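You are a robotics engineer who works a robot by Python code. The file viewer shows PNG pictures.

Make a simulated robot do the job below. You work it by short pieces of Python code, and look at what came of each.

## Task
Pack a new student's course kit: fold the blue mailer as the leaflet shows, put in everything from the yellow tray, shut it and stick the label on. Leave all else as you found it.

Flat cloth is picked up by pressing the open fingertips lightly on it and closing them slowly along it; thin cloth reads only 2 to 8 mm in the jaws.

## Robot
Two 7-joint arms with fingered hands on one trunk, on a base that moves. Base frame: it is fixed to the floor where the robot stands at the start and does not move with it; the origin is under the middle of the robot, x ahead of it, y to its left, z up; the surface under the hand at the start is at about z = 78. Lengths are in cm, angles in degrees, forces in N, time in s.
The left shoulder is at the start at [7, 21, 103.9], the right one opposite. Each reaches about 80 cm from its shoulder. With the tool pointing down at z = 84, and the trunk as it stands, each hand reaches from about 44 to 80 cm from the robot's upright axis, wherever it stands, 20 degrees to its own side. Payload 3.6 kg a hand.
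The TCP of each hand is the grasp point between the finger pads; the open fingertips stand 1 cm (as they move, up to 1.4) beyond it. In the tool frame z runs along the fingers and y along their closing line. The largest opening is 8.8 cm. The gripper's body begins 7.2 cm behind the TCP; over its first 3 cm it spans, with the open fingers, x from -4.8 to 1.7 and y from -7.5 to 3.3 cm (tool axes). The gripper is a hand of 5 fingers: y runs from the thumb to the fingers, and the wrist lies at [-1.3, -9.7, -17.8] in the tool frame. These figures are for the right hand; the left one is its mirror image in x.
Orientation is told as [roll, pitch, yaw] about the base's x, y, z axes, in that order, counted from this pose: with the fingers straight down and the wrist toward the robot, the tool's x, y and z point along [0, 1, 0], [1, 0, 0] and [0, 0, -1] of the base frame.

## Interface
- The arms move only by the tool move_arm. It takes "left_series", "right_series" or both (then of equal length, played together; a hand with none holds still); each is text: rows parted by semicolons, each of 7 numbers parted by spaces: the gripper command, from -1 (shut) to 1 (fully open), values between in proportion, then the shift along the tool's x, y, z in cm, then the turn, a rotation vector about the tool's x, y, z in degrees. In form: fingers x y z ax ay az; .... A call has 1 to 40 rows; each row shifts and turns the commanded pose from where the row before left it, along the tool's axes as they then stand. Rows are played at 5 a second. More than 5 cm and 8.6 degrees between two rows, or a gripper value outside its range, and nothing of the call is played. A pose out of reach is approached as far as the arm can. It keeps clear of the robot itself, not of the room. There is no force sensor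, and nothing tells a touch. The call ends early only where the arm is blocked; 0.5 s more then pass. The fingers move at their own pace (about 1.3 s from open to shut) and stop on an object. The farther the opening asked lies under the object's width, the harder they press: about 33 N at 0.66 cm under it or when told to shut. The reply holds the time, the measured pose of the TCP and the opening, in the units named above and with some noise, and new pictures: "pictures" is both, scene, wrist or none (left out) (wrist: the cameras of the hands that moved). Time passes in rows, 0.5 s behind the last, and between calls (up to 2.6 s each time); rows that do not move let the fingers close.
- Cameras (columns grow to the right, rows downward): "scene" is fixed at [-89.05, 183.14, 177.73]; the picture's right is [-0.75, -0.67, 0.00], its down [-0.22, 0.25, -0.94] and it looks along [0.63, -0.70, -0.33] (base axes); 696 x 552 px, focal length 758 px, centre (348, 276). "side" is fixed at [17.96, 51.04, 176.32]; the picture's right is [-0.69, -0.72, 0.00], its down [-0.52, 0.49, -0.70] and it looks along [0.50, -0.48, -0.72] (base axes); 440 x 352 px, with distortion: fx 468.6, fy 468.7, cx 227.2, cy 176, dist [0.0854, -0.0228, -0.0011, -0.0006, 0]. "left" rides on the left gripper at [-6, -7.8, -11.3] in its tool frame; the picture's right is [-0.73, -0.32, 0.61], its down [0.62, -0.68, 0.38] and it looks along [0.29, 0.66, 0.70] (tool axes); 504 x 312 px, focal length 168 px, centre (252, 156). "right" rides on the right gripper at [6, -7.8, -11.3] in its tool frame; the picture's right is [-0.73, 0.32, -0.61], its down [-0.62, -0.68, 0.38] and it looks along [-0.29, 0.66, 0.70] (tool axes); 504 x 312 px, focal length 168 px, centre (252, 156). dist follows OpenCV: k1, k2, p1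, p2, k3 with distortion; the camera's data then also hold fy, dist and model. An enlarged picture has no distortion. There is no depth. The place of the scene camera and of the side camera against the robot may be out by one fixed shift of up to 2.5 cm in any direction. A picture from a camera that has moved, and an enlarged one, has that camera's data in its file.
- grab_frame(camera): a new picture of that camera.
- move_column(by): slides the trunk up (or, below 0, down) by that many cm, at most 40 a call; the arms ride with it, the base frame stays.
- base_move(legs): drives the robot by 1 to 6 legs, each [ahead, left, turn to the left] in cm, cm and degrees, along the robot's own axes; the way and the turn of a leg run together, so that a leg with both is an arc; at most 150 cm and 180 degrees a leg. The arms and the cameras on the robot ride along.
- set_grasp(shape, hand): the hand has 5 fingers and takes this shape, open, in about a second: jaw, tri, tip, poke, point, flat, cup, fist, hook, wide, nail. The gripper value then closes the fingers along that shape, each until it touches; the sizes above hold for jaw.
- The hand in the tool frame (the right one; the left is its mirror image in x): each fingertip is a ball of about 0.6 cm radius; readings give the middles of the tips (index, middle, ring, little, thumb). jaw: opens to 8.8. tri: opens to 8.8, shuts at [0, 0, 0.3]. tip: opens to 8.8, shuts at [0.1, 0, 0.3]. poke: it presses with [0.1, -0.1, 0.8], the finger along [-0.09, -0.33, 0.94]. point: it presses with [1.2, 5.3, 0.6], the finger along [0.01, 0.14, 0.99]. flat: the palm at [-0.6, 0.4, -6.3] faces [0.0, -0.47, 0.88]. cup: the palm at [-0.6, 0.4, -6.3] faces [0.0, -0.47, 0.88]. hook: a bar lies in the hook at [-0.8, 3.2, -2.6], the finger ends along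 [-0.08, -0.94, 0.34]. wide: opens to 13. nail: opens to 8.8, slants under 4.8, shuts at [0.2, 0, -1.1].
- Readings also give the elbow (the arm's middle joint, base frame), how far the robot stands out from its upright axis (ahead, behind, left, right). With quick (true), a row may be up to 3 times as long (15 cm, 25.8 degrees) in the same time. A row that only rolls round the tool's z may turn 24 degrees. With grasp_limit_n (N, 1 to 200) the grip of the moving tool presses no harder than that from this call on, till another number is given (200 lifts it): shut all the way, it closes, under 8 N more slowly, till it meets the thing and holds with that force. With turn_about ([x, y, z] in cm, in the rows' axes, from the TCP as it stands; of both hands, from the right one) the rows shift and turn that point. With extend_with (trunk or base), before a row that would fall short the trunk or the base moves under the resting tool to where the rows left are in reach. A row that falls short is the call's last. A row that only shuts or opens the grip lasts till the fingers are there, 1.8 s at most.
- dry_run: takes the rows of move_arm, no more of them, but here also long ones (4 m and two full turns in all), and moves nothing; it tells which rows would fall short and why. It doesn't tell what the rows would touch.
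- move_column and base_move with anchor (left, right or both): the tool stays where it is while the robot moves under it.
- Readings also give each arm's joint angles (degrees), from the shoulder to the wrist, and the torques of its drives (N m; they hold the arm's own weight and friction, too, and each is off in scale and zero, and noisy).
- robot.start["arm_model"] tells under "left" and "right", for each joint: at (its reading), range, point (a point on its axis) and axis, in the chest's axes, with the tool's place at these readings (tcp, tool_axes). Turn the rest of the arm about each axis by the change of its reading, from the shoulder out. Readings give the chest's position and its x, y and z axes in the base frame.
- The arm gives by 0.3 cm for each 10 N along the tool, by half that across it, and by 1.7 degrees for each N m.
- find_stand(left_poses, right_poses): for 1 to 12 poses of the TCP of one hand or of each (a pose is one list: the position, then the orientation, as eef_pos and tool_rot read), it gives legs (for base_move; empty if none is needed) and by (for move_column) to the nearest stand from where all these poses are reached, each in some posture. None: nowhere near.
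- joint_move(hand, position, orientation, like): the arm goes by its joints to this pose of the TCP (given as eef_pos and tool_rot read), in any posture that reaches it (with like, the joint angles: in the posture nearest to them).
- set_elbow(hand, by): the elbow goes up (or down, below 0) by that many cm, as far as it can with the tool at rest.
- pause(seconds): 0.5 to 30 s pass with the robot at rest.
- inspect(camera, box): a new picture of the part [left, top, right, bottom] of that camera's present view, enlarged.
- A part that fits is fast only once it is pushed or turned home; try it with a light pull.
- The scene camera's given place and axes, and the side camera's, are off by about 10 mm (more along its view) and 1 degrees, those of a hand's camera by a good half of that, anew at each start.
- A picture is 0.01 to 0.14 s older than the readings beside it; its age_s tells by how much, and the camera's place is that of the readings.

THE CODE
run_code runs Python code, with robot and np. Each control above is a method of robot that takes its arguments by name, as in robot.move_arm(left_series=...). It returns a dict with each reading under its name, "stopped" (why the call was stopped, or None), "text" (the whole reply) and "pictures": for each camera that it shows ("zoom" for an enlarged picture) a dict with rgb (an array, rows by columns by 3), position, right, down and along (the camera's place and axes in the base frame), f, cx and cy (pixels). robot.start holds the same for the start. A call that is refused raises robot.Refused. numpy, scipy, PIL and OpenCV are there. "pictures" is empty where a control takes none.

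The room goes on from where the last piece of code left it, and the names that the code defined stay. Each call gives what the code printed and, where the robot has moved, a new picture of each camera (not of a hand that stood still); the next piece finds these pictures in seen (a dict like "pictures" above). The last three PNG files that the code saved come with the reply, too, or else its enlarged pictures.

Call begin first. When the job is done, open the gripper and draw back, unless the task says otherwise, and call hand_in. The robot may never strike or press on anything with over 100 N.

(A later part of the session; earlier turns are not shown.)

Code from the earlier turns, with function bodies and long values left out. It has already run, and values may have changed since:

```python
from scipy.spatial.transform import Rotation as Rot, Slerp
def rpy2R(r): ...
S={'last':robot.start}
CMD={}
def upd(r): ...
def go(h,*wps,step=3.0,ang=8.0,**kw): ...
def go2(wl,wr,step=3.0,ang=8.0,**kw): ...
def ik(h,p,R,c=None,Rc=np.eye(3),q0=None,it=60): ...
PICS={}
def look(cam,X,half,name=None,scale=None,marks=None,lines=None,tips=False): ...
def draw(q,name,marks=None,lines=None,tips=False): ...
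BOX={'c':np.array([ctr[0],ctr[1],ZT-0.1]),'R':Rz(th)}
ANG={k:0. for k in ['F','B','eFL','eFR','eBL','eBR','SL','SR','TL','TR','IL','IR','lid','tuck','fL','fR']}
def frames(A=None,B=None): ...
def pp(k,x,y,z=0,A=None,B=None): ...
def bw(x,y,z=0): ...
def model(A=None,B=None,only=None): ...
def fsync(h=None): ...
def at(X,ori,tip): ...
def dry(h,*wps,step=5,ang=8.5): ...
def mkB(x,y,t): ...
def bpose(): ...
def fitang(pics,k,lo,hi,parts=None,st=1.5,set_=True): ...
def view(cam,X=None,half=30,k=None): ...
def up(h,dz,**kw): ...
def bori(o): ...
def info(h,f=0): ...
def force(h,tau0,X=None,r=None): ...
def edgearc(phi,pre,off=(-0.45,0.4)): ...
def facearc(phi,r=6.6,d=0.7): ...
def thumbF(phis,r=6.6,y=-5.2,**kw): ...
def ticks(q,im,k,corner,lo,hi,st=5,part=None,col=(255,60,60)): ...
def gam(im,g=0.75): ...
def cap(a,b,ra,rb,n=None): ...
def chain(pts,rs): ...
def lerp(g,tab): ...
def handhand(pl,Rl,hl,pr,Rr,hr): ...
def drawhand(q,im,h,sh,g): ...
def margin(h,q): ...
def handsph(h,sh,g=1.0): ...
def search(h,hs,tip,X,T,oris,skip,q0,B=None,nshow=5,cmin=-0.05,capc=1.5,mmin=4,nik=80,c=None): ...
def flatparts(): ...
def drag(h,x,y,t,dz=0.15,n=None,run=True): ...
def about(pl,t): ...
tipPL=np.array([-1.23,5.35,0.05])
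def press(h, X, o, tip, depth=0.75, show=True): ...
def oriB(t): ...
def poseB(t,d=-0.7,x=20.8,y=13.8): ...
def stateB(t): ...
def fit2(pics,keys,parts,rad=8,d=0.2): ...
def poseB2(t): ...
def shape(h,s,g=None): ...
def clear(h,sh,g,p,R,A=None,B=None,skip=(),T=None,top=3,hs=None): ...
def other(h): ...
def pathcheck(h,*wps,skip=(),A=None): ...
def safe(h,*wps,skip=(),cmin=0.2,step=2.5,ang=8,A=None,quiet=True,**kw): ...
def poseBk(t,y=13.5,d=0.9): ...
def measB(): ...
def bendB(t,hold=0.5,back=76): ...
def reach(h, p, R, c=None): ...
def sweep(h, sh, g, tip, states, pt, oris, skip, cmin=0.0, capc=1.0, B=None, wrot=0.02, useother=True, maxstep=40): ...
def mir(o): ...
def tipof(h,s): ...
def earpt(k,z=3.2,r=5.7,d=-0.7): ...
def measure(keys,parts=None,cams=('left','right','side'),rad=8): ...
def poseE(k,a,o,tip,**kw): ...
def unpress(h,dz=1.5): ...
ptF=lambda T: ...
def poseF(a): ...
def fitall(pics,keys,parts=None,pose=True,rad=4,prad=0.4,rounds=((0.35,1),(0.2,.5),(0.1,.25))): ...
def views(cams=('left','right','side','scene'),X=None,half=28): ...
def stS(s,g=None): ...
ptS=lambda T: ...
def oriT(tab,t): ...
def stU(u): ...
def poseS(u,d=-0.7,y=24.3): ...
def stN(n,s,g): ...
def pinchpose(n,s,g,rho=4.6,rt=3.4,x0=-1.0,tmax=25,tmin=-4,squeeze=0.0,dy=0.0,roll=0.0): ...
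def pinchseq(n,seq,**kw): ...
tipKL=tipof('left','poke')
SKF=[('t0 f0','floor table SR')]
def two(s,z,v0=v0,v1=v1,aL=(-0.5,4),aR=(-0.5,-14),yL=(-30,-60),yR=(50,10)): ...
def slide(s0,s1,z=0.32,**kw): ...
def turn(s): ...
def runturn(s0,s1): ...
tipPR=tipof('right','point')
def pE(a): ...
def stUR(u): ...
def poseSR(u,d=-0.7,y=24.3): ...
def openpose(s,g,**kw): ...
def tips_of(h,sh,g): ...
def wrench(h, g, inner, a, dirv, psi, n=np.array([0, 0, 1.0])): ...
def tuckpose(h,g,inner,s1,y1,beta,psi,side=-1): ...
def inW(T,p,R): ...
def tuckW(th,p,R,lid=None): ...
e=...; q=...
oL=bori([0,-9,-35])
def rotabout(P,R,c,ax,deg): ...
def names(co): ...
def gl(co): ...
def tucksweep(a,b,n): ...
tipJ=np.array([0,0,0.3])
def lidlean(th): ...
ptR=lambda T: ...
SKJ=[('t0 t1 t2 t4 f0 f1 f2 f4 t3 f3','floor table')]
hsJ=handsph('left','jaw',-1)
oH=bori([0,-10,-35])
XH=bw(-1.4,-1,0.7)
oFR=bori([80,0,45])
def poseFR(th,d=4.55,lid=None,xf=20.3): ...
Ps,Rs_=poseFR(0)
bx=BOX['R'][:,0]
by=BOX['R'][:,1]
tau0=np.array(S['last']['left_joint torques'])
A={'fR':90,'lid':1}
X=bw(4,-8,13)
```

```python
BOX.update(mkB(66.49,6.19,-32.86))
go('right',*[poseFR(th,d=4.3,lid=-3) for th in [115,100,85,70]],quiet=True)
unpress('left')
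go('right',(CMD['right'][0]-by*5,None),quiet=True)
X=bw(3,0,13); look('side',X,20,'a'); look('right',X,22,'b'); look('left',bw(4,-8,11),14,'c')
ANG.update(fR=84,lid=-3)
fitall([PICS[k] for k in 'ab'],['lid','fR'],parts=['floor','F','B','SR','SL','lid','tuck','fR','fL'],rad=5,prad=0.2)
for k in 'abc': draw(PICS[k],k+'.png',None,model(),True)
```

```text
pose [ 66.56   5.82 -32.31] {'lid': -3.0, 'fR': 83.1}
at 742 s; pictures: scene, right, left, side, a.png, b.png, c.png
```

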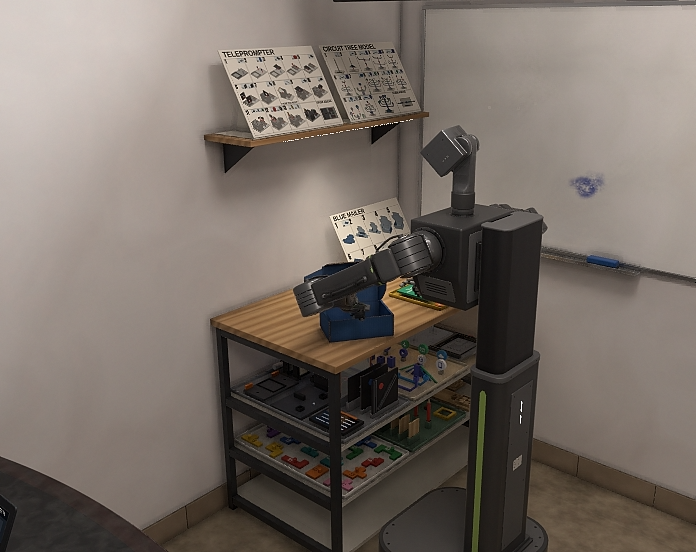

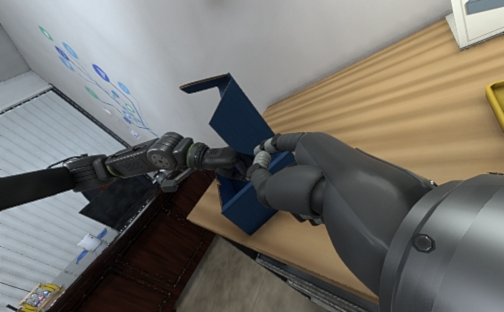

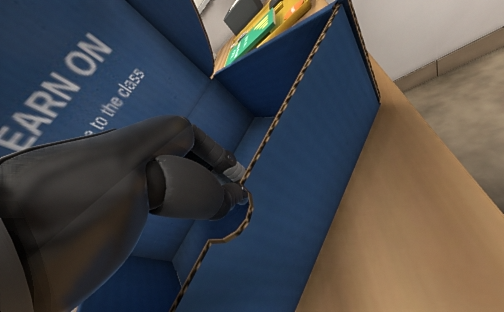

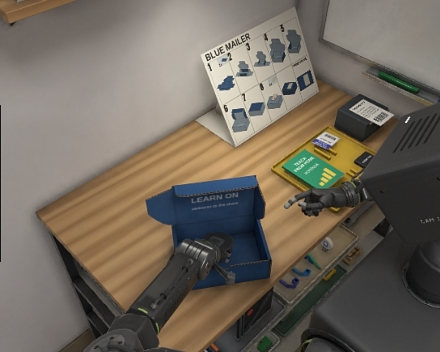

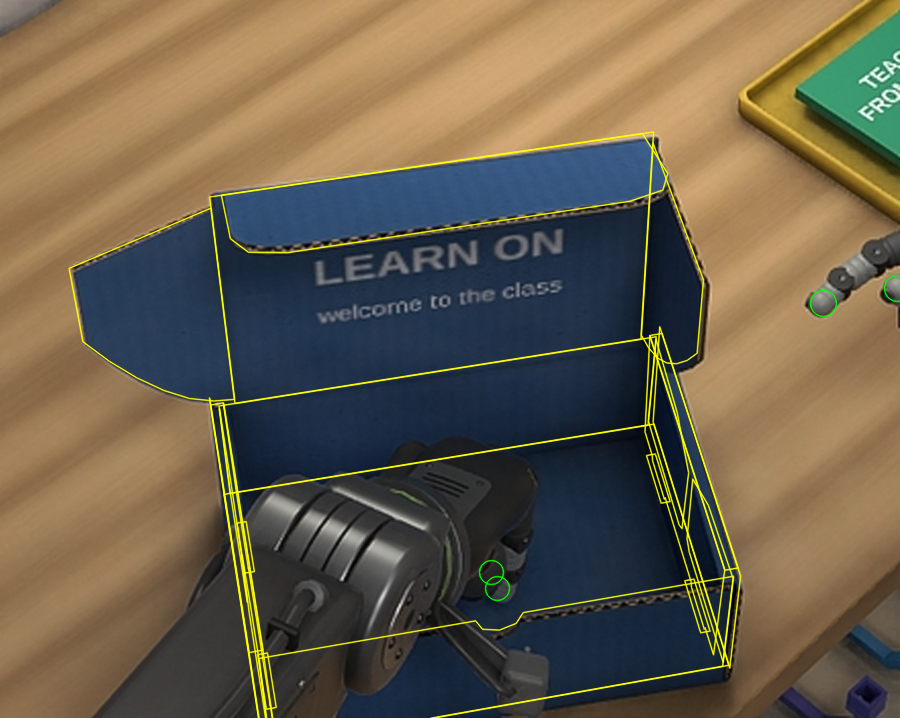

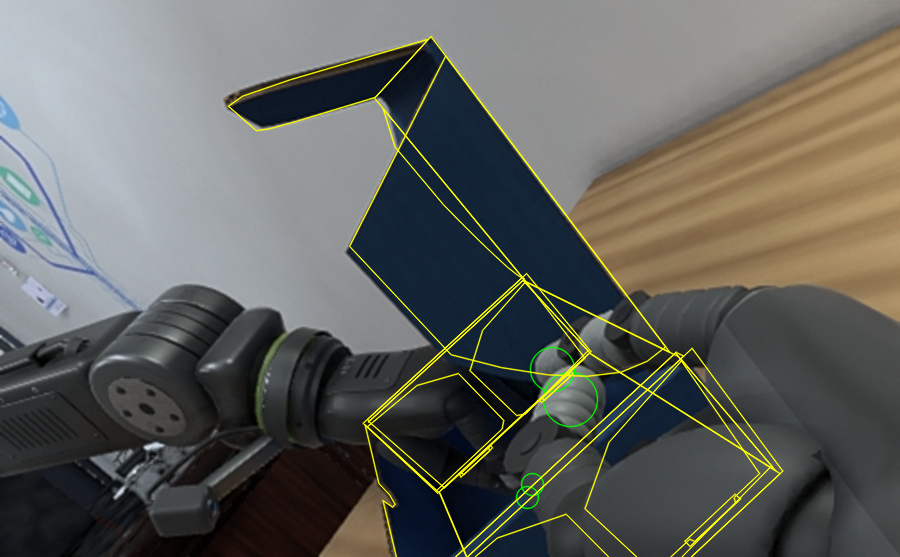

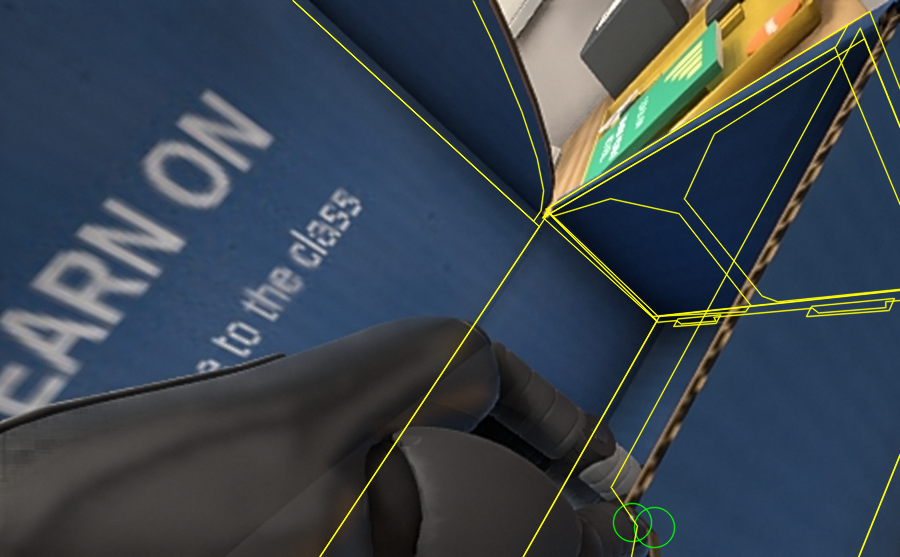

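```python
BOX.update(mkB(66.35,6.0,-32.6)); ANG.update(fR=80,lid=-3.5)
hsJR=handsph('right','jaw',-1); Ts=[frames(A) for A in [{}, {'fL':125,'lid':0},{'fL':50,'lid':16}]]
out=[]
for x in [-3,-2,-1]:
  for y in [1,3]:
    for pit in [-20,-10,0]:
      for yaw in [20,35,50,65]:
        P,R=at(bw(x,y,0.7),bori([0,pit,yaw]),tipJ); c=min(clear('right',None,None,P,R,T=T,hs=hsJR,skip=SKJ)[0] for T in Ts)
        out.append((c,x,y,pit,yaw,round(reach('right',P,R))))
out.sort(reverse=True); print(*out[:8],sep='\n')
sts=[{'fL':th,'lid':lidlean(th)} for th in [0,20,45,70,95,110,125]]
ptL=lambda T:(T['fL']@[20.3,14.3,-0.7,1])[:3]
orisL=[(-r,p_,-y) for r in range(-40,81,20) for p_ in range(-80,41,20) for y in range(-30,151,15)]
OFL=sweep('left','point',1,tipPL,sts,ptL,orisL,[('t0','fL')],cmin=0.0,wrot=0.03,useother=False)
```

```text
((1.69, 'wrist', 'tuck'), -2, 3, 0, 20, 30)
((1.69, 'wrist', 'tuck'), -2, 1, 0, 20, 28)
((1.31, 'palm', 'F'), -1, 3, -10, 35, 26)
((1.28, 'palm', 'F'), -2, 3, -10, 50, 33)
((1.28, 'palm', 'F'), -2, 1, -10, 50, 31)
((1.24, 'palm', 'F'), -1, 1, -10, 35, 24)
((1.14, 'palm', 'F'), -1, 3, -10, 20, 20)
((1.12, 'f4', 'F'), -3, 1, 0, 35, 34)
   {'fL': 0, 'lid': -2.5} (0, 20, -30) ([(0.08, 't4', 'fL'), (3.85, 't0', 'lid')], 23)
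   {'fL': 20, 'lid': 1.1428571428571428} (-40, 0, -15) ([(0.15, 't4', 'fL'), (3.79, 't0', 'lid')], 17)
   {'fL': 45, 'lid': 9.0} (-40, 0, -15) ([(0.38, 'f0', 'fL'), (3.82, 't0', 'lid')], 23)
   {'fL': 70, 'lid': 7.0} (-40, 0, -15) ([(0.48, 'f0', 'fL'), (3.86, 't0', 'lid')], 28)
   {'fL': 95, 'lid': 0.0} (-40, 0, -15) ([(0.5, 'f0', 'fL'), (3.91, 't0', 'lid')], 31)
   {'fL': 110, 'lid': -2.0} (-40, 0, -15) ([(0.48, 'f0', 'fL'), (3.82, 't0', 'lid')], 33)
   {'fL': 125, 'lid': -4.0} (-40, 0, -15) ([(0.44, 'f0', 'fL'), (3.44, 't0', 'lid')], 35)
at 742 s; pictures: none, as the robot has not moved
```

```python
hsP=handsph('left','point',1); Ts=[frames(A) for A in sts]; out=[]
for r in range(-70,1,10):
  for p_ in range(-10,41,10):
    for y in range(-60,1,10):
        R=bori([r,p_,y]); P=ptL(Ts[0])-R@tipPL
        m=reach('left',P,R)
        if m<8: continue
        cs=[clear('left',None,None,ptL(T)-R@tipPL,R,T=T,hs=hsP,skip=[('t0','fL')])[0] for T in Ts]
        out.append((min(cs),(r,p_,y),round(m)))
out.sort(reverse=True); print(*out[:10],sep='\n')
```

```text
((-0.31, 'f0', 'fL'), (-50, 20, 0), 16)
((-0.33, 't4', 'fL'), (-20, 10, -20), 21)
((-0.34, 'f0', 'fL'), (-30, 10, -10), 25)
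((-0.36, 't4', 'fL'), (-10, 10, -30), 22)
((-0.38, 't4', 'fL'), (-30, 20, 0), 25)
((-0.43, 't4', 'fL'), (-40, 20, 0), 20)
((-0.45, 'f4', 'fL'), (0, 20, -30), 23)
((-0.46, 'f0', 'fL'), (-60, 10, 0), 18)
((-0.5, 't4', 'fL'), (-10, 20, -20), 19)
((-0.5, 't4', 'fL'), (-20, 20, -10), 20)
at 742 s; pictures: none, as the robot has not moved
```

```python
look('side',np.array([67,-42,80]),19,'a',scale=2.4)
look('side',np.array([72,-60,84]),13,'b',scale=2.4)
look('scene',np.array([68,-45,80]),22,'c')
print(S['last']['text'][:1500])
```

```text
time_s: 741.9
left_eef_pos: [64.79, 6.17, 80.15]
left_tool_rot: [0.2, -9.8, -68.2]
left_gripper_width: 0.02
left_shape: jaw
left_fingertips: [[-0.46, -0.1, 0.15], [0.89, 0.14, 0.12], [2.31, 0.3, -0.02], [3.65, 3.07, -0.98], [0.08, 0.41, -0.05]]
left_joint angles: [60.4, 24.4, -93.4, 89.4, 59.6, -28.2, 3.2]
left_joint torques: [12.98, -0.59, 5.79, 1.15, 0.2, 0.52, 0.09]
left_elbow: [48.71, 43.63, 105.08]
right_eef_pos: [54.44, -10.98, 90.41]
right_tool_rot: [79.9, 0.0, 12.0]
right_gripper_width: 8.04
right_shape: point
right_fingertips: [[1.23, 5.19, 0.0], [-0.79, -0.65, -4.8], [-2.08, -0.79, -5.37], [-3.1, -0.8, -5.59], [1.51, 2.62, -2.2]]
right_joint angles: [29.6, 78.7, -74.9, 100.6, 12.9, 45.5, 122.1]
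right_joint torques: [6.15, 8.23, 3.97, 0.45, 0.45, 0.44, 0.04]
right_elbow: [28.69, -38.15, 112.14]
right joints allow a turn about the tool's z of: [30.0, -50.0]
trunk travel left (down, up): [-72.9, 21.1]
robot x, y, heading: [16.45, 12.3, -0.2]
stands out: [53.5, 26.7, 37.3, 56.9]
chest position: [16.85, 12.43, 119.43]
chest axes: [[1.0, -0.001, -0.0025], [0.001, 1.0, 0.0011], [0.0025, -0.0011, 1.0]]
at 742 s; pictures: a.png, b.png, c.png
```

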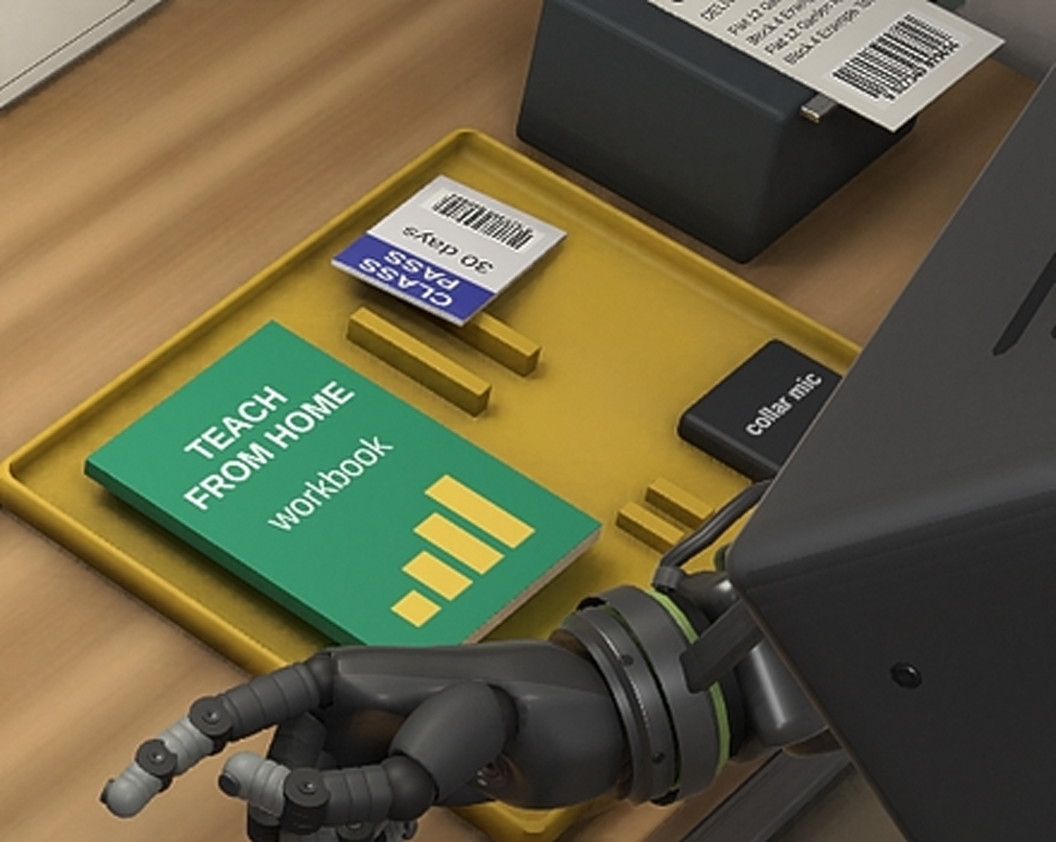

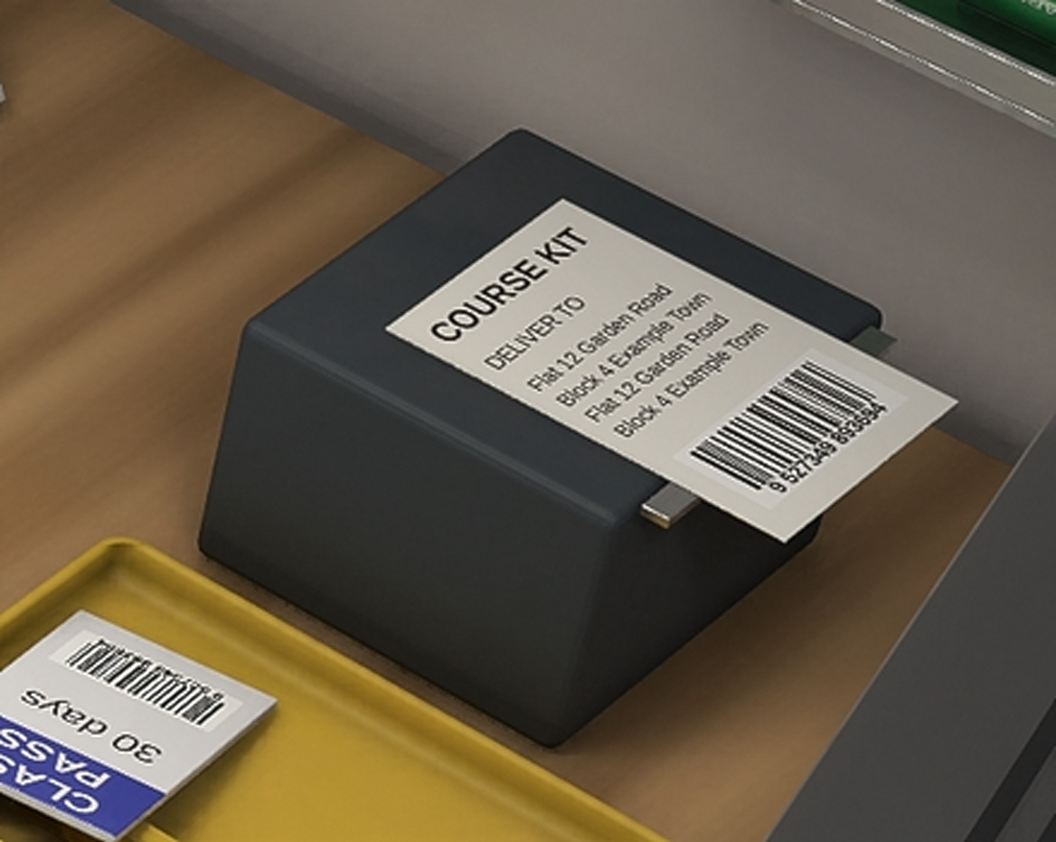

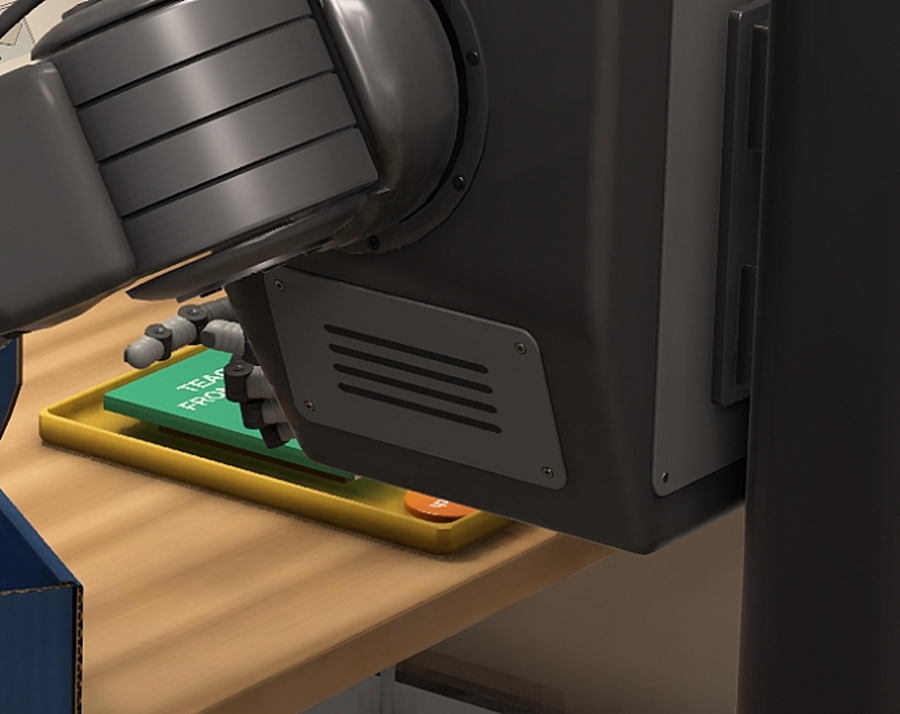

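```python
out=[]
for pit in [0,10,20,30]:
  for yaw in [-20,-35,-50,-65]:
    R=bori([0,pit,yaw]); P,R=at(bw(-5.4,4,5.6),R,tipJ); c=clear('left',None,None,P,R,hs=hsJ)[:2]
    out.append((c,pit,yaw,round(reach('left',P,R))))
out.sort(reverse=True); print(*out[:6],sep='\n')
hsPR=handsph('right','point',1)
piv=bw(-7.15,4,0)
def boxrot(deg):
    Q=Rot.from_euler('z',deg,degrees=True).as_matrix(); return {'c':piv+Q@(BOX['c']-piv),'R':Q@BOX['R']}
print(boxrot(30)['c'])
out=[]
for r in range(0,81,20):
  for p_ in range(-60,1,20):
    for y in range(-15,61,15):
        R=rpy2R([r,p_,y]); cs=[];ms=[]
        for dg in [0,15,30]:
            B=boxrot(dg); T=frames(None,B); Xc=B['c']+B['R']@[-7.9,-8.3,3.2]; P=Xc-R@tipPR
            cs.append(clear('right',None,None,P,R,T=T,hs=hsPR,skip=[('t0 f0','F eFR SR IR floor')])[0]); ms.append(round(reach('right',P,R)))
        out.append((min(min(cs)[0],1.5)+min(ms)/50,min(cs),(r,p_,y),ms))
out.sort(reverse=True); print(*out[:8],sep='\n')
```

```text
([(0.85, 'f4', 'F'), (1.55, 'wrist', 'tuck')], 20, -65, 45)
([(0.71, 'f4', 'F'), (2.23, 'wrist', 'tuck')], 20, -50, 50)
([(0.66, 'f4', 'F'), (3.29, 'wrist', 'tuck')], 10, -65, 49)
([(0.61, 'f4', 'F'), (2.88, 'wrist', 'tuck')], 20, -35, 53)
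([(0.54, 'f4', 'F'), (2.56, 't3', 'IL')], 20, -20, 54)
([(0.49, 'f4', 'F'), (3.89, 'f4', 'TL')], 0, -65, 48)
[69.44  8.9  78.27]
(2.7199999999999998, (1.51, 'f1', 'table'), (0, -40, 15), [61, 72, 76])
(2.5300000000000002, (1.11, 'f1', 'SR'), (0, -40, 30), [71, 71, 72])
(2.48, (1.53, 'f1', 'SR'), (20, -20, 0), [51, 51, 49])
(2.36, (0.92, 'f3', 'table'), (40, -20, 0), [72, 73, 72])
(2.2800000000000002, (0.92, 'f3', 'table'), (40, -20, 15), [71, 70, 68])
(2.24, (1.08, 'f1', 'SR'), (20, -20, 15), [58, 60, 61])
(2.16, (0.92, 'f3', 'table'), (40, -20, -15), [62, 67, 64])
(2.15, (0.73, 'f0', 'TR'), (20, -20, 30), [71, 74, 77])
at 742 s; pictures: none, as the robot has not moved
```

```python
oPv=bori([0,15,-45]); oPu=rpy2R([10,-35,15])
Ppv,_=at(bw(-5.3,3.5,5.6),oPv,tipJ)
safe('left',at(bw(-2.5,0,5),oH,tipJ),(Ppv,oPv),skip=SKJ)
Xc=bw(-7.85,-8.3,3.4); bx=BOX['R'][:,0]; by=BOX['R'][:,1]
safe('right',(CMD['right'][0]-bx*8,None),at(Xc-bx*4+[0,0,4],oPu,tipPR),at(Xc-bx*0.8,oPu,tipPR))
# close the gap of the left thumb to the wall
gap=clear('left','jaw',-1,*CMD['left'])[0]; print(gap)
Ppv=Ppv-bx*max(gap[0],0)
piv=bw(-7.15,3.5,0); wl=[];wr=[]
for dg in np.arange(0,33.1,3):
    B=boxrot(dg); sh=np.array([-1.3,0,0])*dg/33
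    wr.append(at(B['c']+B['R']@[-7.85,-8.3,3.4]+sh,oPu,tipPR))
    Q=Rot.from_euler('z',dg,degrees=True).as_matrix(); wl.append((piv+Q@(Ppv-piv)+sh,Q@oPv))
print(dry('left',*wl),dry('right',*wr))
go2(wl,wr,quiet=True)
B=boxrot(33); BOX.update({'c':B['c']+[-1.3,0,0],'R':B['R']})
X=bw(0,0,10); look('side',X,22,'a',lines=model(),tips=True); look('right',X,24,'b',lines=model(),tips=True)
```

```text
path left (0.64, 'f4', 'F', '13/13') other hand (14.0, 'palm', 't0')
dry left 5 ok
path right (0.76, 't0', 'F', '40/40') other hand (10.5, 't0', 'f0')
dry right 14 ok
(0.64, 'f4', 'F')
dry left 12 ok
dry right 12 ok
True True
at 751 s; pictures: scene, right, left, side, a.png, b.png
```

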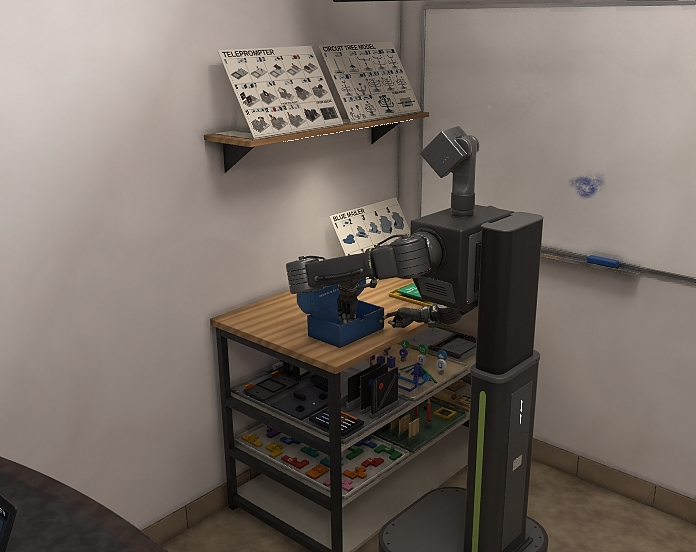

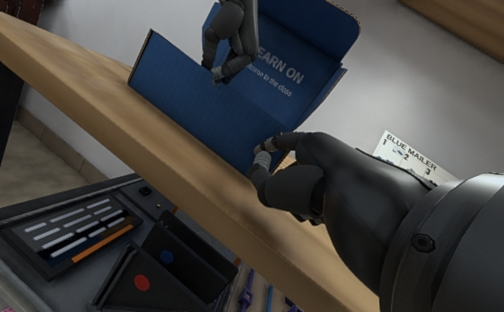

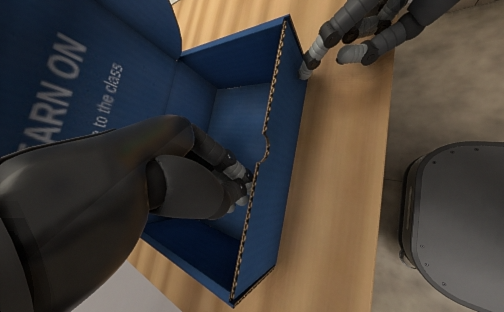

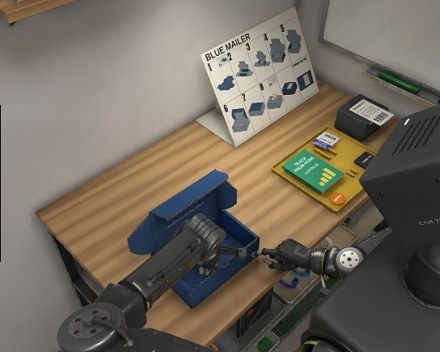

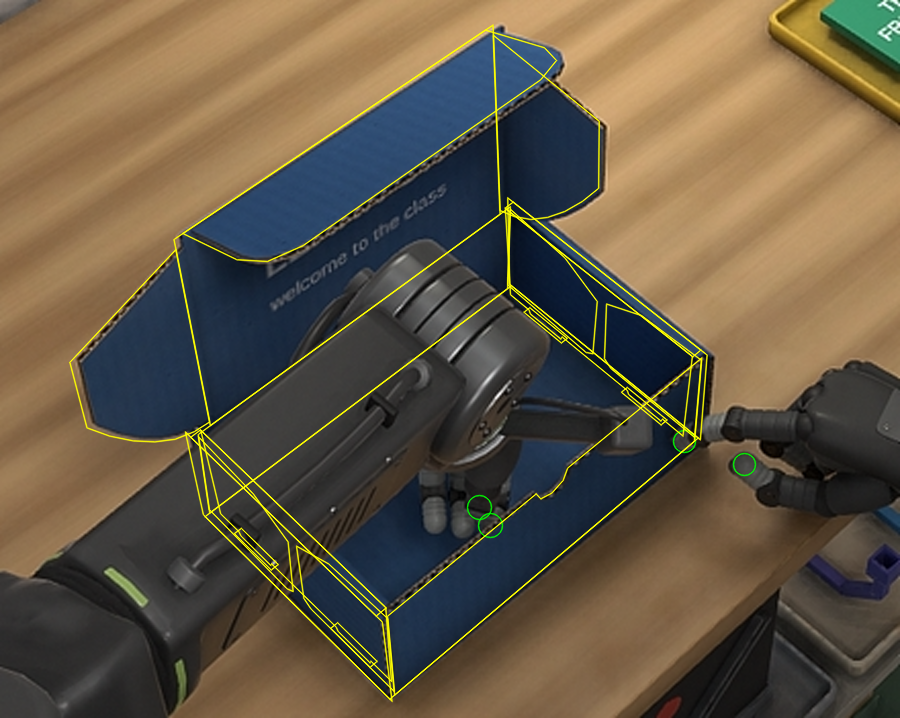

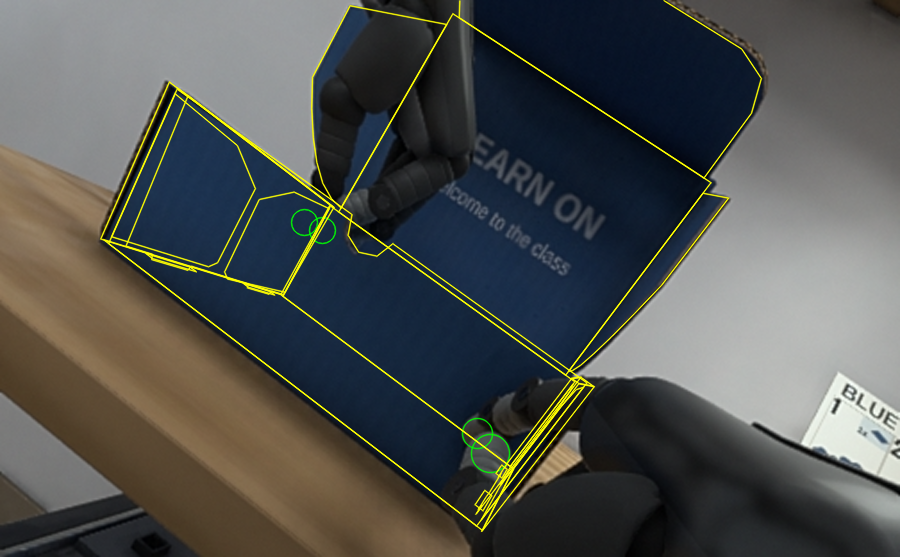

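```python
bx=BOX['R'][:,0]; by=BOX['R'][:,1]
go2([(CMD['left'][0]+bx*0.6,None),(CMD['left'][0]+bx*0.3+[0,0,5],None),(bw(-9,16,16),bori([0,0,-30]))],[(CMD['right'][0]-bx*3,None),(CMD['right'][0]-bx*3+[0,0,5],None),(bw(-11,-9,16),bori([0,-5,30]))],quiet=True)
print(clear('left','point',1,*CMD['left']),clear('left','jaw',1,*CMD['left']),clear('right','jaw',1,*CMD['right']))
shape('left','point',1); shape('right','jaw',-1)
X=bw(1,0,10); look('side',X,22,'a'); look('right',X,22,'b'); look('left',X,22,'c')
fitall([PICS[k] for k in 'abc'],['F','B','lid','tuck','fR','fL'],parts=['floor','F','B','SR','SL','lid','tuck','fR','fL'],rad=3,prad=0.3)
for k in 'abc': draw(PICS[k],k+'.png',None,model(),True)
```

```text
EXTRA {'right hand out of reach, approached as far as the arm can': 'row 6 (row 6: joint 5 at its end (1 is at the shoulder); short by 2.0 cm and 6.0 degrees)'}
STOPPED: None
left pos [60.25 20.17 92.26] rpy [  0.5   5.9 -35.8] w 0.02 err [ 1.28 -5.12 -2.01] aerr 8.6 q [79, 46, -95, 125, 52, -63, 51]
right pos [54.83 -0.52 88.15] rpy [  4.3 -22.2  22.6] w 0.01 err [-2.32 -0.79 -6.12] aerr 18.9 q [46, 68, -93, 141, 164, 51, -94]
Traceback (most recent call last):
  File "code122", line 2, in <module>
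    go2([(CMD['left'][0]+bx*0.6,None),(CMD['left'][0]+bx*0.3+[0,0,5],None),(bw(-9,16,16),bori([0,0,-30]))],[(CMD['right'][0]-bx*3,None),(CMD['right'][0]-bx*3+[0,0,5],None),(bw(-11,-9,16),bori([0,-5,30]))],quiet=True)
    ~~~^^^^^^^^^^^^^^^^^^^^^^^^^^^^^^^^^^^^^^^^^^^^^^^^^^^^^^^^^^^^^^^^^^^^^^^^^^^^^^^^^^^^^^^^^^^^^^^^^^^^^^^^^^^^^^^^^^^^^^^^^^^^^^^^^^^^^^^^^^^^^^^^^^^^^^^^^^^^^^^^^^^^^^^^^^^^^^^^^^^^^^^^^^^^^^^^^^^^^^^^^^^^^^^^^
  File "code5", line 64, in go2
    return play(plan('left',wl,step,ang),plan('right',wr,step,ang),**kw)
  File "code10", line 20, in play
    raise RuntimeError('move ended early')
RuntimeError: move ended early
at 753 s; pictures: scene, right, left, side
```

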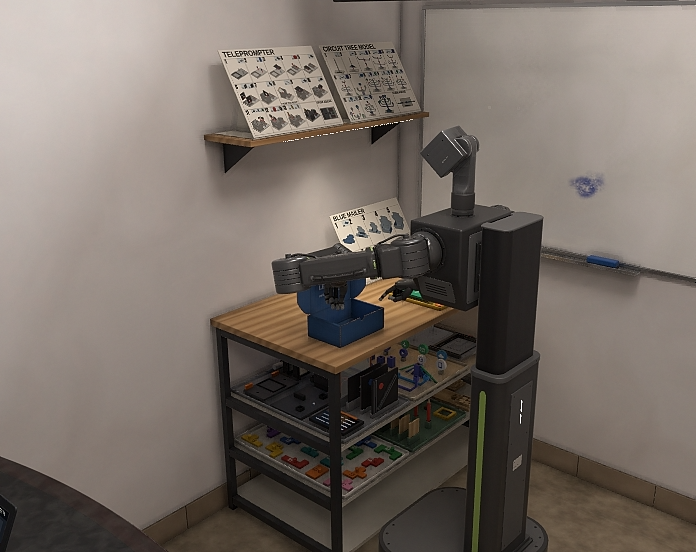

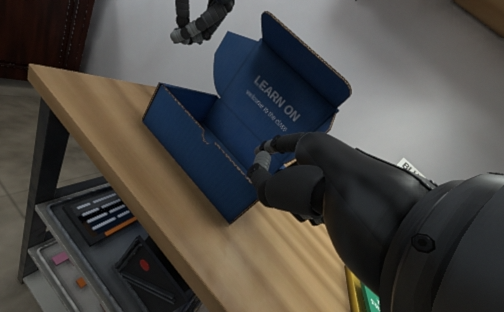

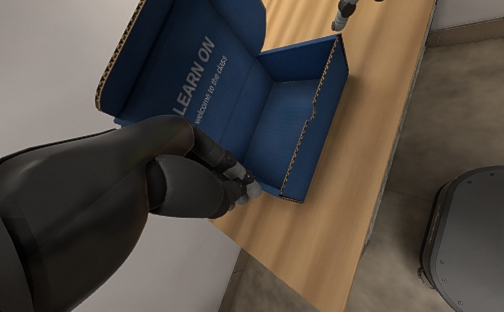

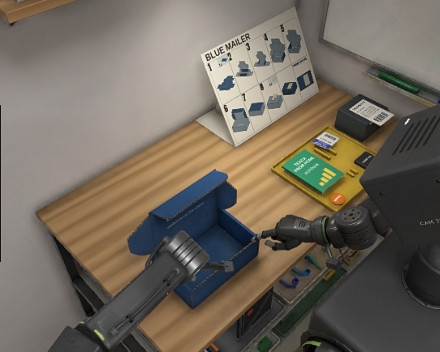

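```python
fsync()
w=[(np.array([60,-14,100]),rpy2R([10,-40,20]))]
safe('right',(CMD['right'][0]+[0,-3,4],rpy2R([6,-32,20])),*w)
print(S['last']['right_joint angles'])
Pt=np.array([62,-16,102.]); ot=[0,-15,30]
q,e=ik('right',Pt,rpy2R(ot),q0=[55,55,-85,115,20,-40,30]); print(q.round(),e)
r=upd(robot.joint_move(hand='right',position=Pt.tolist(),orientation=ot,like=[float(x) for x in q])); print(r['stopped'],r['right_joint angles']); fsync('right')
safe('left',(bw(-9,17,16),bori([0,0,-30])))
shape('left','point',1); shape('right','jaw',-1)
X=bw(1,0,10); look('side',X,22,'a'); look('right',X,22,'b'); look('left',X,22,'c')
fitall([PICS[k] for k in 'abc'],['F','B','lid','tuck','fR','fL'],parts=['floor','F','B','SR','SL','lid','tuck','fR','fL'],rad=3,prad=0.3)
for k in 'abc': draw(PICS[k],k+'.png',None,model(),True)
```

```text
path right (4.95, 't0', 'F', '1/29') other hand (16.0, 't0', 'f0')
dry right 5 ['row 2 (row 2: joint 4 at its end (1 is at the shoulder); short by 0.9 cm and 2.0 degrees; another posture of the arm reaches the last pose; with extend_with the robot looks for a place from which the rows are in reach)']
Traceback (most recent call last):
  File "code123", line 3, in <module>
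    safe('right',(CMD['right'][0]+[0,-3,4],rpy2R([6,-32,20])),*w)
    ~~~~^^^^^^^^^^^^^^^^^^^^^^^^^^^^^^^^^^^^^^^^^^^^^^^^^^^^^^^^^
  File "code51", line 29, in safe
    if not dry(h,*wps): raise RuntimeError('out of reach')
                        ^^^^^^^^^^^^^^^^^^^^^^^^^^^^^^^^^^
RuntimeError: out of reach
at 754 s; pictures: scene, side
```

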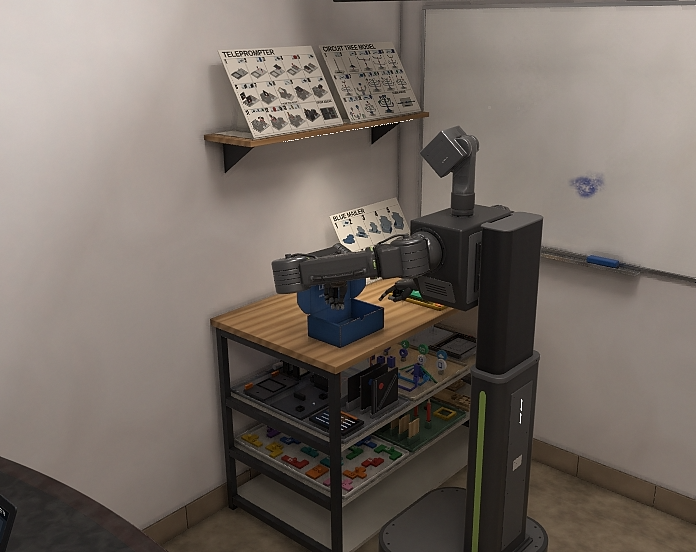

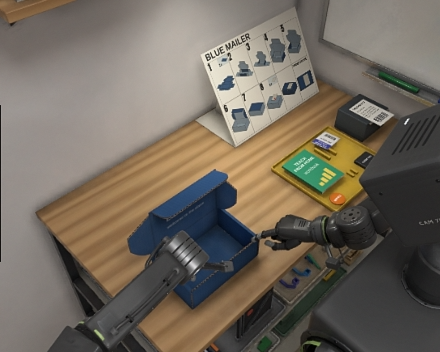

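```python
r=upd(robot.move_column(by=10)); fsync()
safe('right',(np.array([62,-10,98.]),rpy2R([8,-36,22])),(np.array([68,-20,102.]),rpy2R([10,-48,20])))
print(S['last']['right_joint angles'])
Pt=np.array([64,-20,104.]); ot=[0,-20,30]
q,e=ik('right',Pt,rpy2R(ot),q0=[55,55,-85,115,20,-40,30]); print(q.round(),e)
r=upd(robot.joint_move(hand='right',position=Pt.tolist(),orientation=ot,like=[float(x) for x in q])); print(r['stopped'],r['right_joint angles']); fsync('right')
safe('left',(bw(-8,18,20),bori([0,0,-30])))
shape('left','point',1); shape('right','jaw',-1)
X=bw(1,0,10); look('side',X,22,'a'); look('right',X,22,'b'); look('left',X,22,'c')
fitall([PICS[k] for k in 'abc'],['F','B','lid','tuck','fR','fL'],parts=['floor','F','B','SR','SL','lid','tuck','fR','fL'],rad=3,prad=0.3)
for k in 'abc': draw(PICS[k],k+'.png',None,model(),True)
```

```text
path right (6.53, 't0', 'fR', '13/36') other hand (16.3, 't0', 'f0')
dry right 6 ok
[37.4, 80.7, -75.4, 102.3, 68.2, 30.1, 10.0]
[ 62.  90. -85. 117.  82. -13.  -3.] 0.007209317049648896
None [46.2, 90.0, -69.1, 117.0, 83.8, -12.6, -5.3]
path left (6.0, 'f1', 'tuck', '1/12') other hand (33.8, 'palm', 't0')
dry left 2 ok
pose [67.96  9.1  -0.12] {'F': 89.5, 'B': 90.9, 'lid': -0.4, 'tuck': 66.9, 'fR': 81.7, 'fL': 4.5}
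at 776 s; pictures: scene, right, left, side, a.png, b.png, c.png
```

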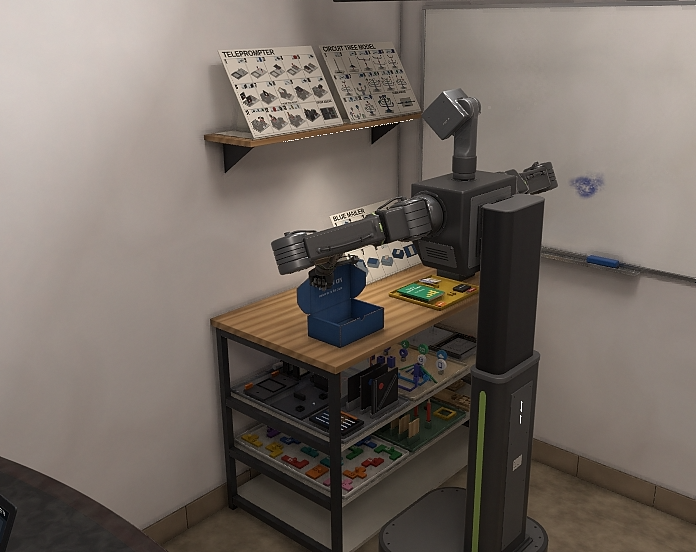

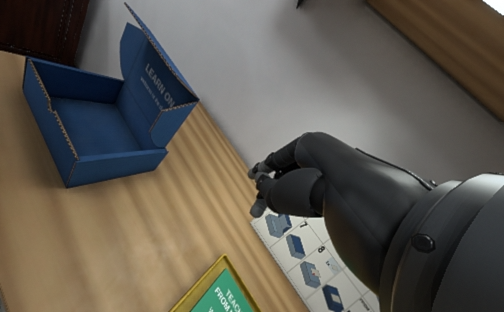

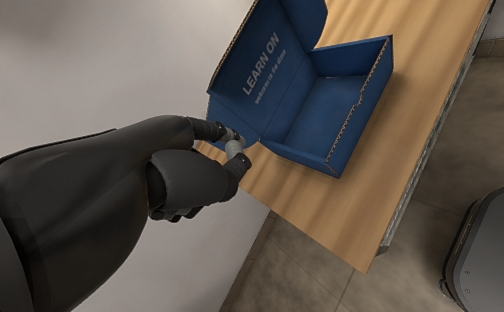

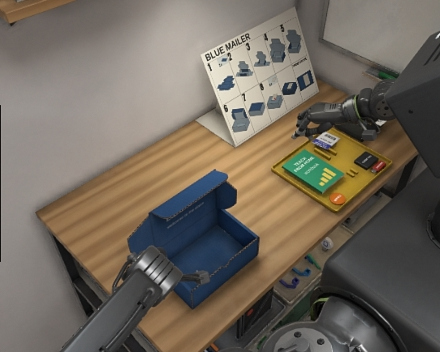

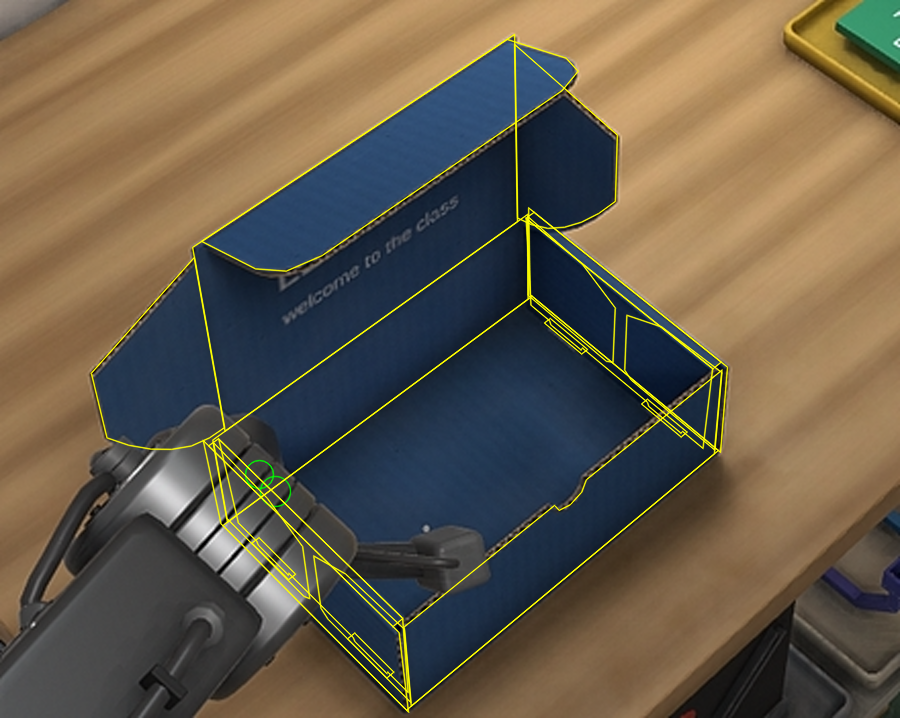

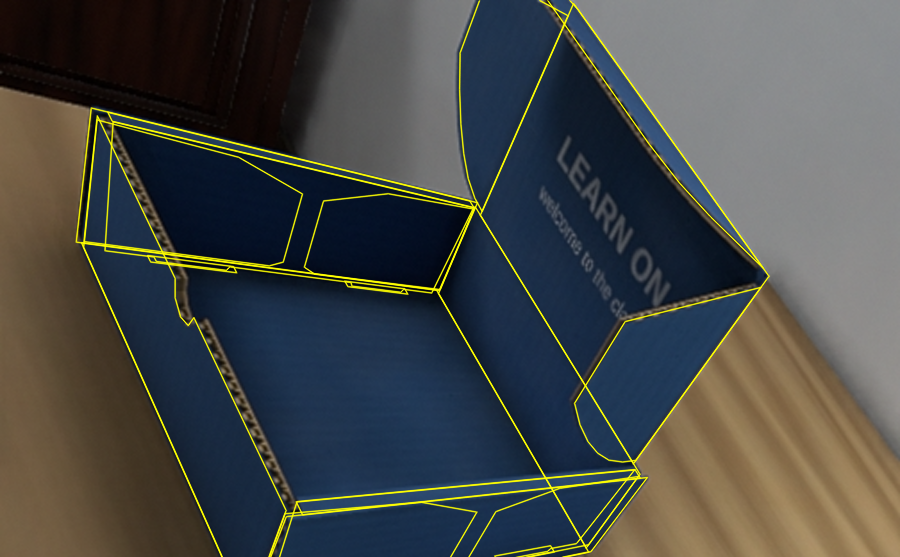

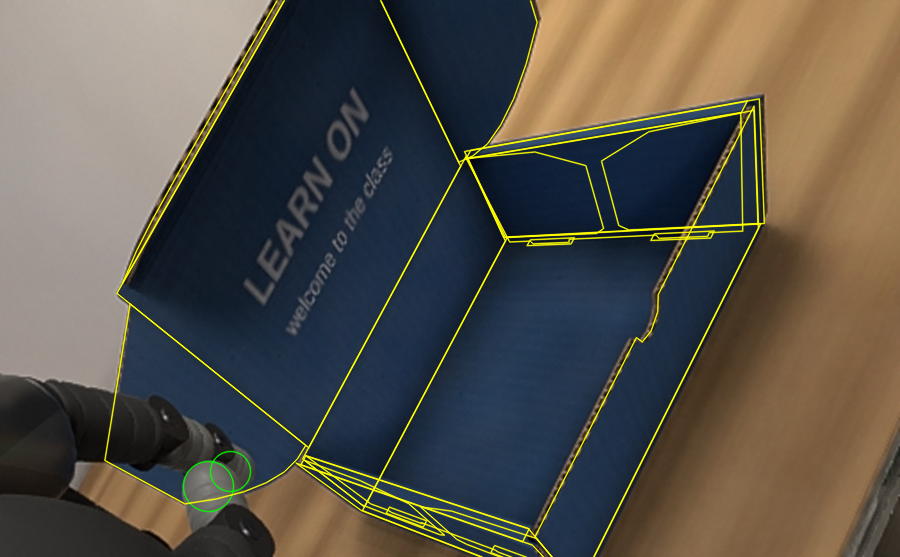

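```python
look('side',np.array([66,-40,80]),21,'tray0',scale=2.6)
r=upd(robot.move_column(by=-10,anchor='both')); print(r['stopped']); fsync()
Ts=[frames(A) for A in sts]; out=[]
for r_ in range(-80,-19,10):
  for p_ in range(-10,31,10):
    for y in range(-60,1,10):
        R=bori([r_,p_,y]); P=ptL(Ts[0])-R@tipPL
        m=reach('left',P,R)
        if m<8: continue
        cs=[clear('left',None,None,ptL(T)-R@tipPL,R,T=T,hs=hsP,skip=[('t0','fL')])[0] for T in Ts]
        out.append((min(cs),(r_,p_,y),round(m)))
out.sort(reverse=True); print(*out[:10],sep='\n')
```

```text
None
((0.24, 't4', 'fL'), (-70, 30, -30), 10)
((0.23, 'f0', 'fL'), (-40, 0, -50), 11)
((0.22, 'f0', 'fL'), (-70, 20, -30), 13)
((0.21, 'f0', 'fL'), (-80, 30, -30), 9)
((0.2, 't4', 'fL'), (-50, 10, -40), 13)
((0.2, 'f0', 'fL'), (-50, 0, -40), 16)
((0.19, 'f0', 'fL'), (-70, 10, -30), 15)
((0.19, 'f0', 'fL'), (-80, 20, -30), 10)
((0.18, 'f0', 'fL'), (-30, -10, -60), 9)
((0.18, 'f0', 'fL'), (-40, -10, -50), 12)
at 784 s; pictures: scene, side, tray0.png
```

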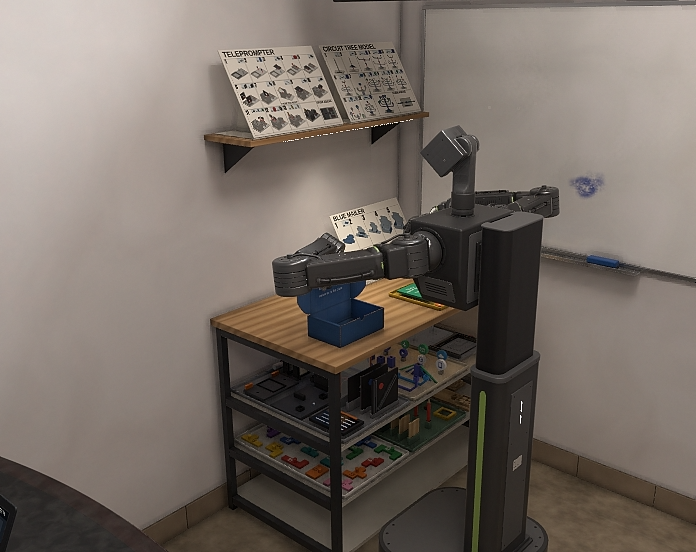

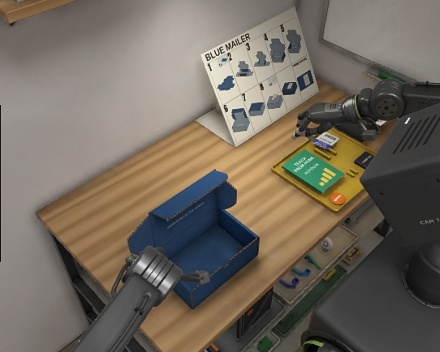

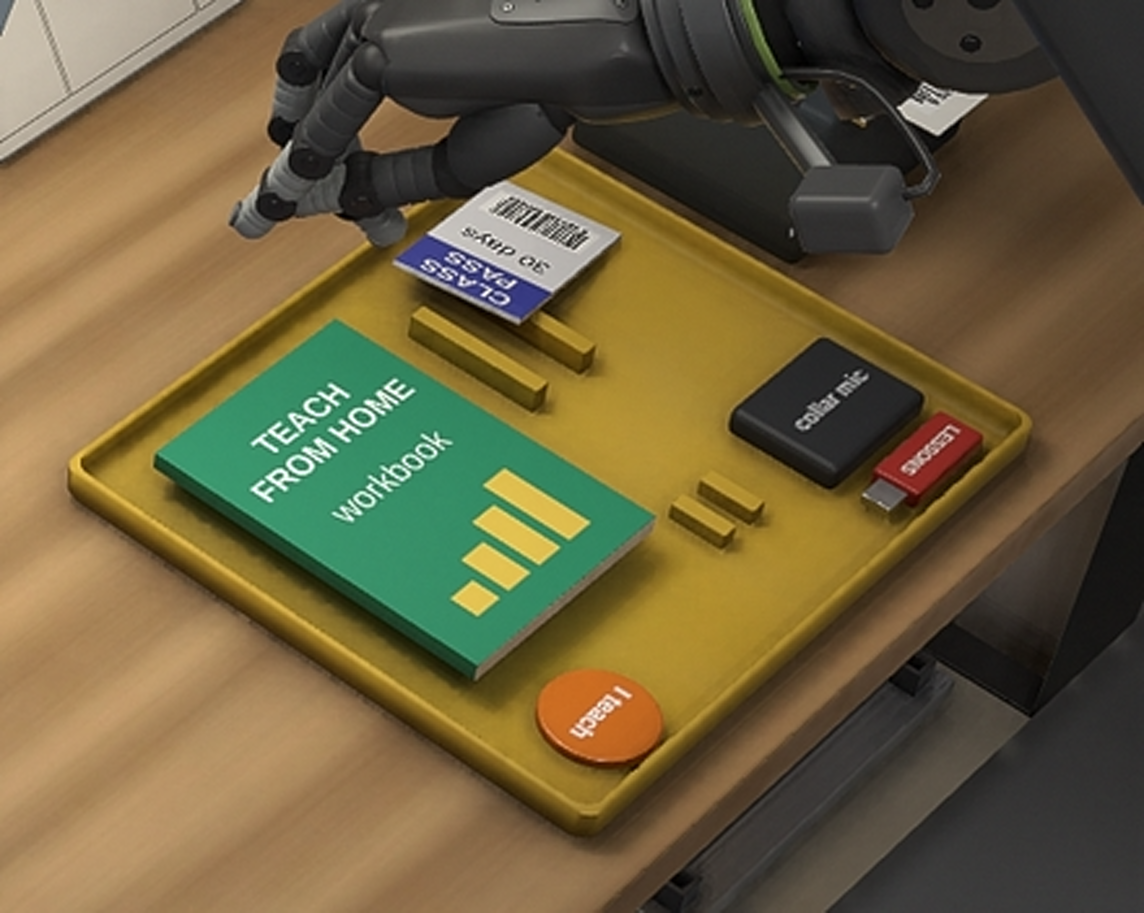

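```python
oFL=bori([-50,3,-40]); oHR=bori([0,-10,35]); XHR=bw(-1.4,1.5,0.7); bx=BOX['R'][:,0]; by=BOX['R'][:,1]
ANG['fL']=2
def poseFL(th,d=4.55,lid=None,xf=20.3): return at(pp('fL',xf,9.75+d,-0.7,A={'fL':th,'lid':lidlean(th)+2 if lid is None else lid}),oFL,tipPL)
Ps,Rs_=poseFL(0)
wL=[(Ps-bx*8+by*8+[0,0,5],Rs_),(Ps+by*6+[0,0,2],Rs_),(Ps+bx*1.2+by*2.5,Rs_),(Ps+bx*1.1,Rs_)]
pathcheck('left',*wL); dry('left',*wL,*[poseFL(t) for t in [0,30,60,90,125]])
wR=[at(bw(-8,-8,16),oHR,tipJ),at(bw(-4,1,12),oHR,tipJ),at(XHR+[0,0,5],oHR,tipJ),at(XHR+[0,0,1],oHR,tipJ)]
pathcheck('right',*wR,skip=SKJ); dry('right',*wR)
```

```text
path left (0.91, 't4', 'fL', '38/38') other hand (42.6, 't0', 't0')
dry left 16 ok
path right (1.75, 'f4', 'F', '66/66') other hand (10.7, 'palm', 't0')
dry right 11 ok
at 787 s; pictures: scene, side
```

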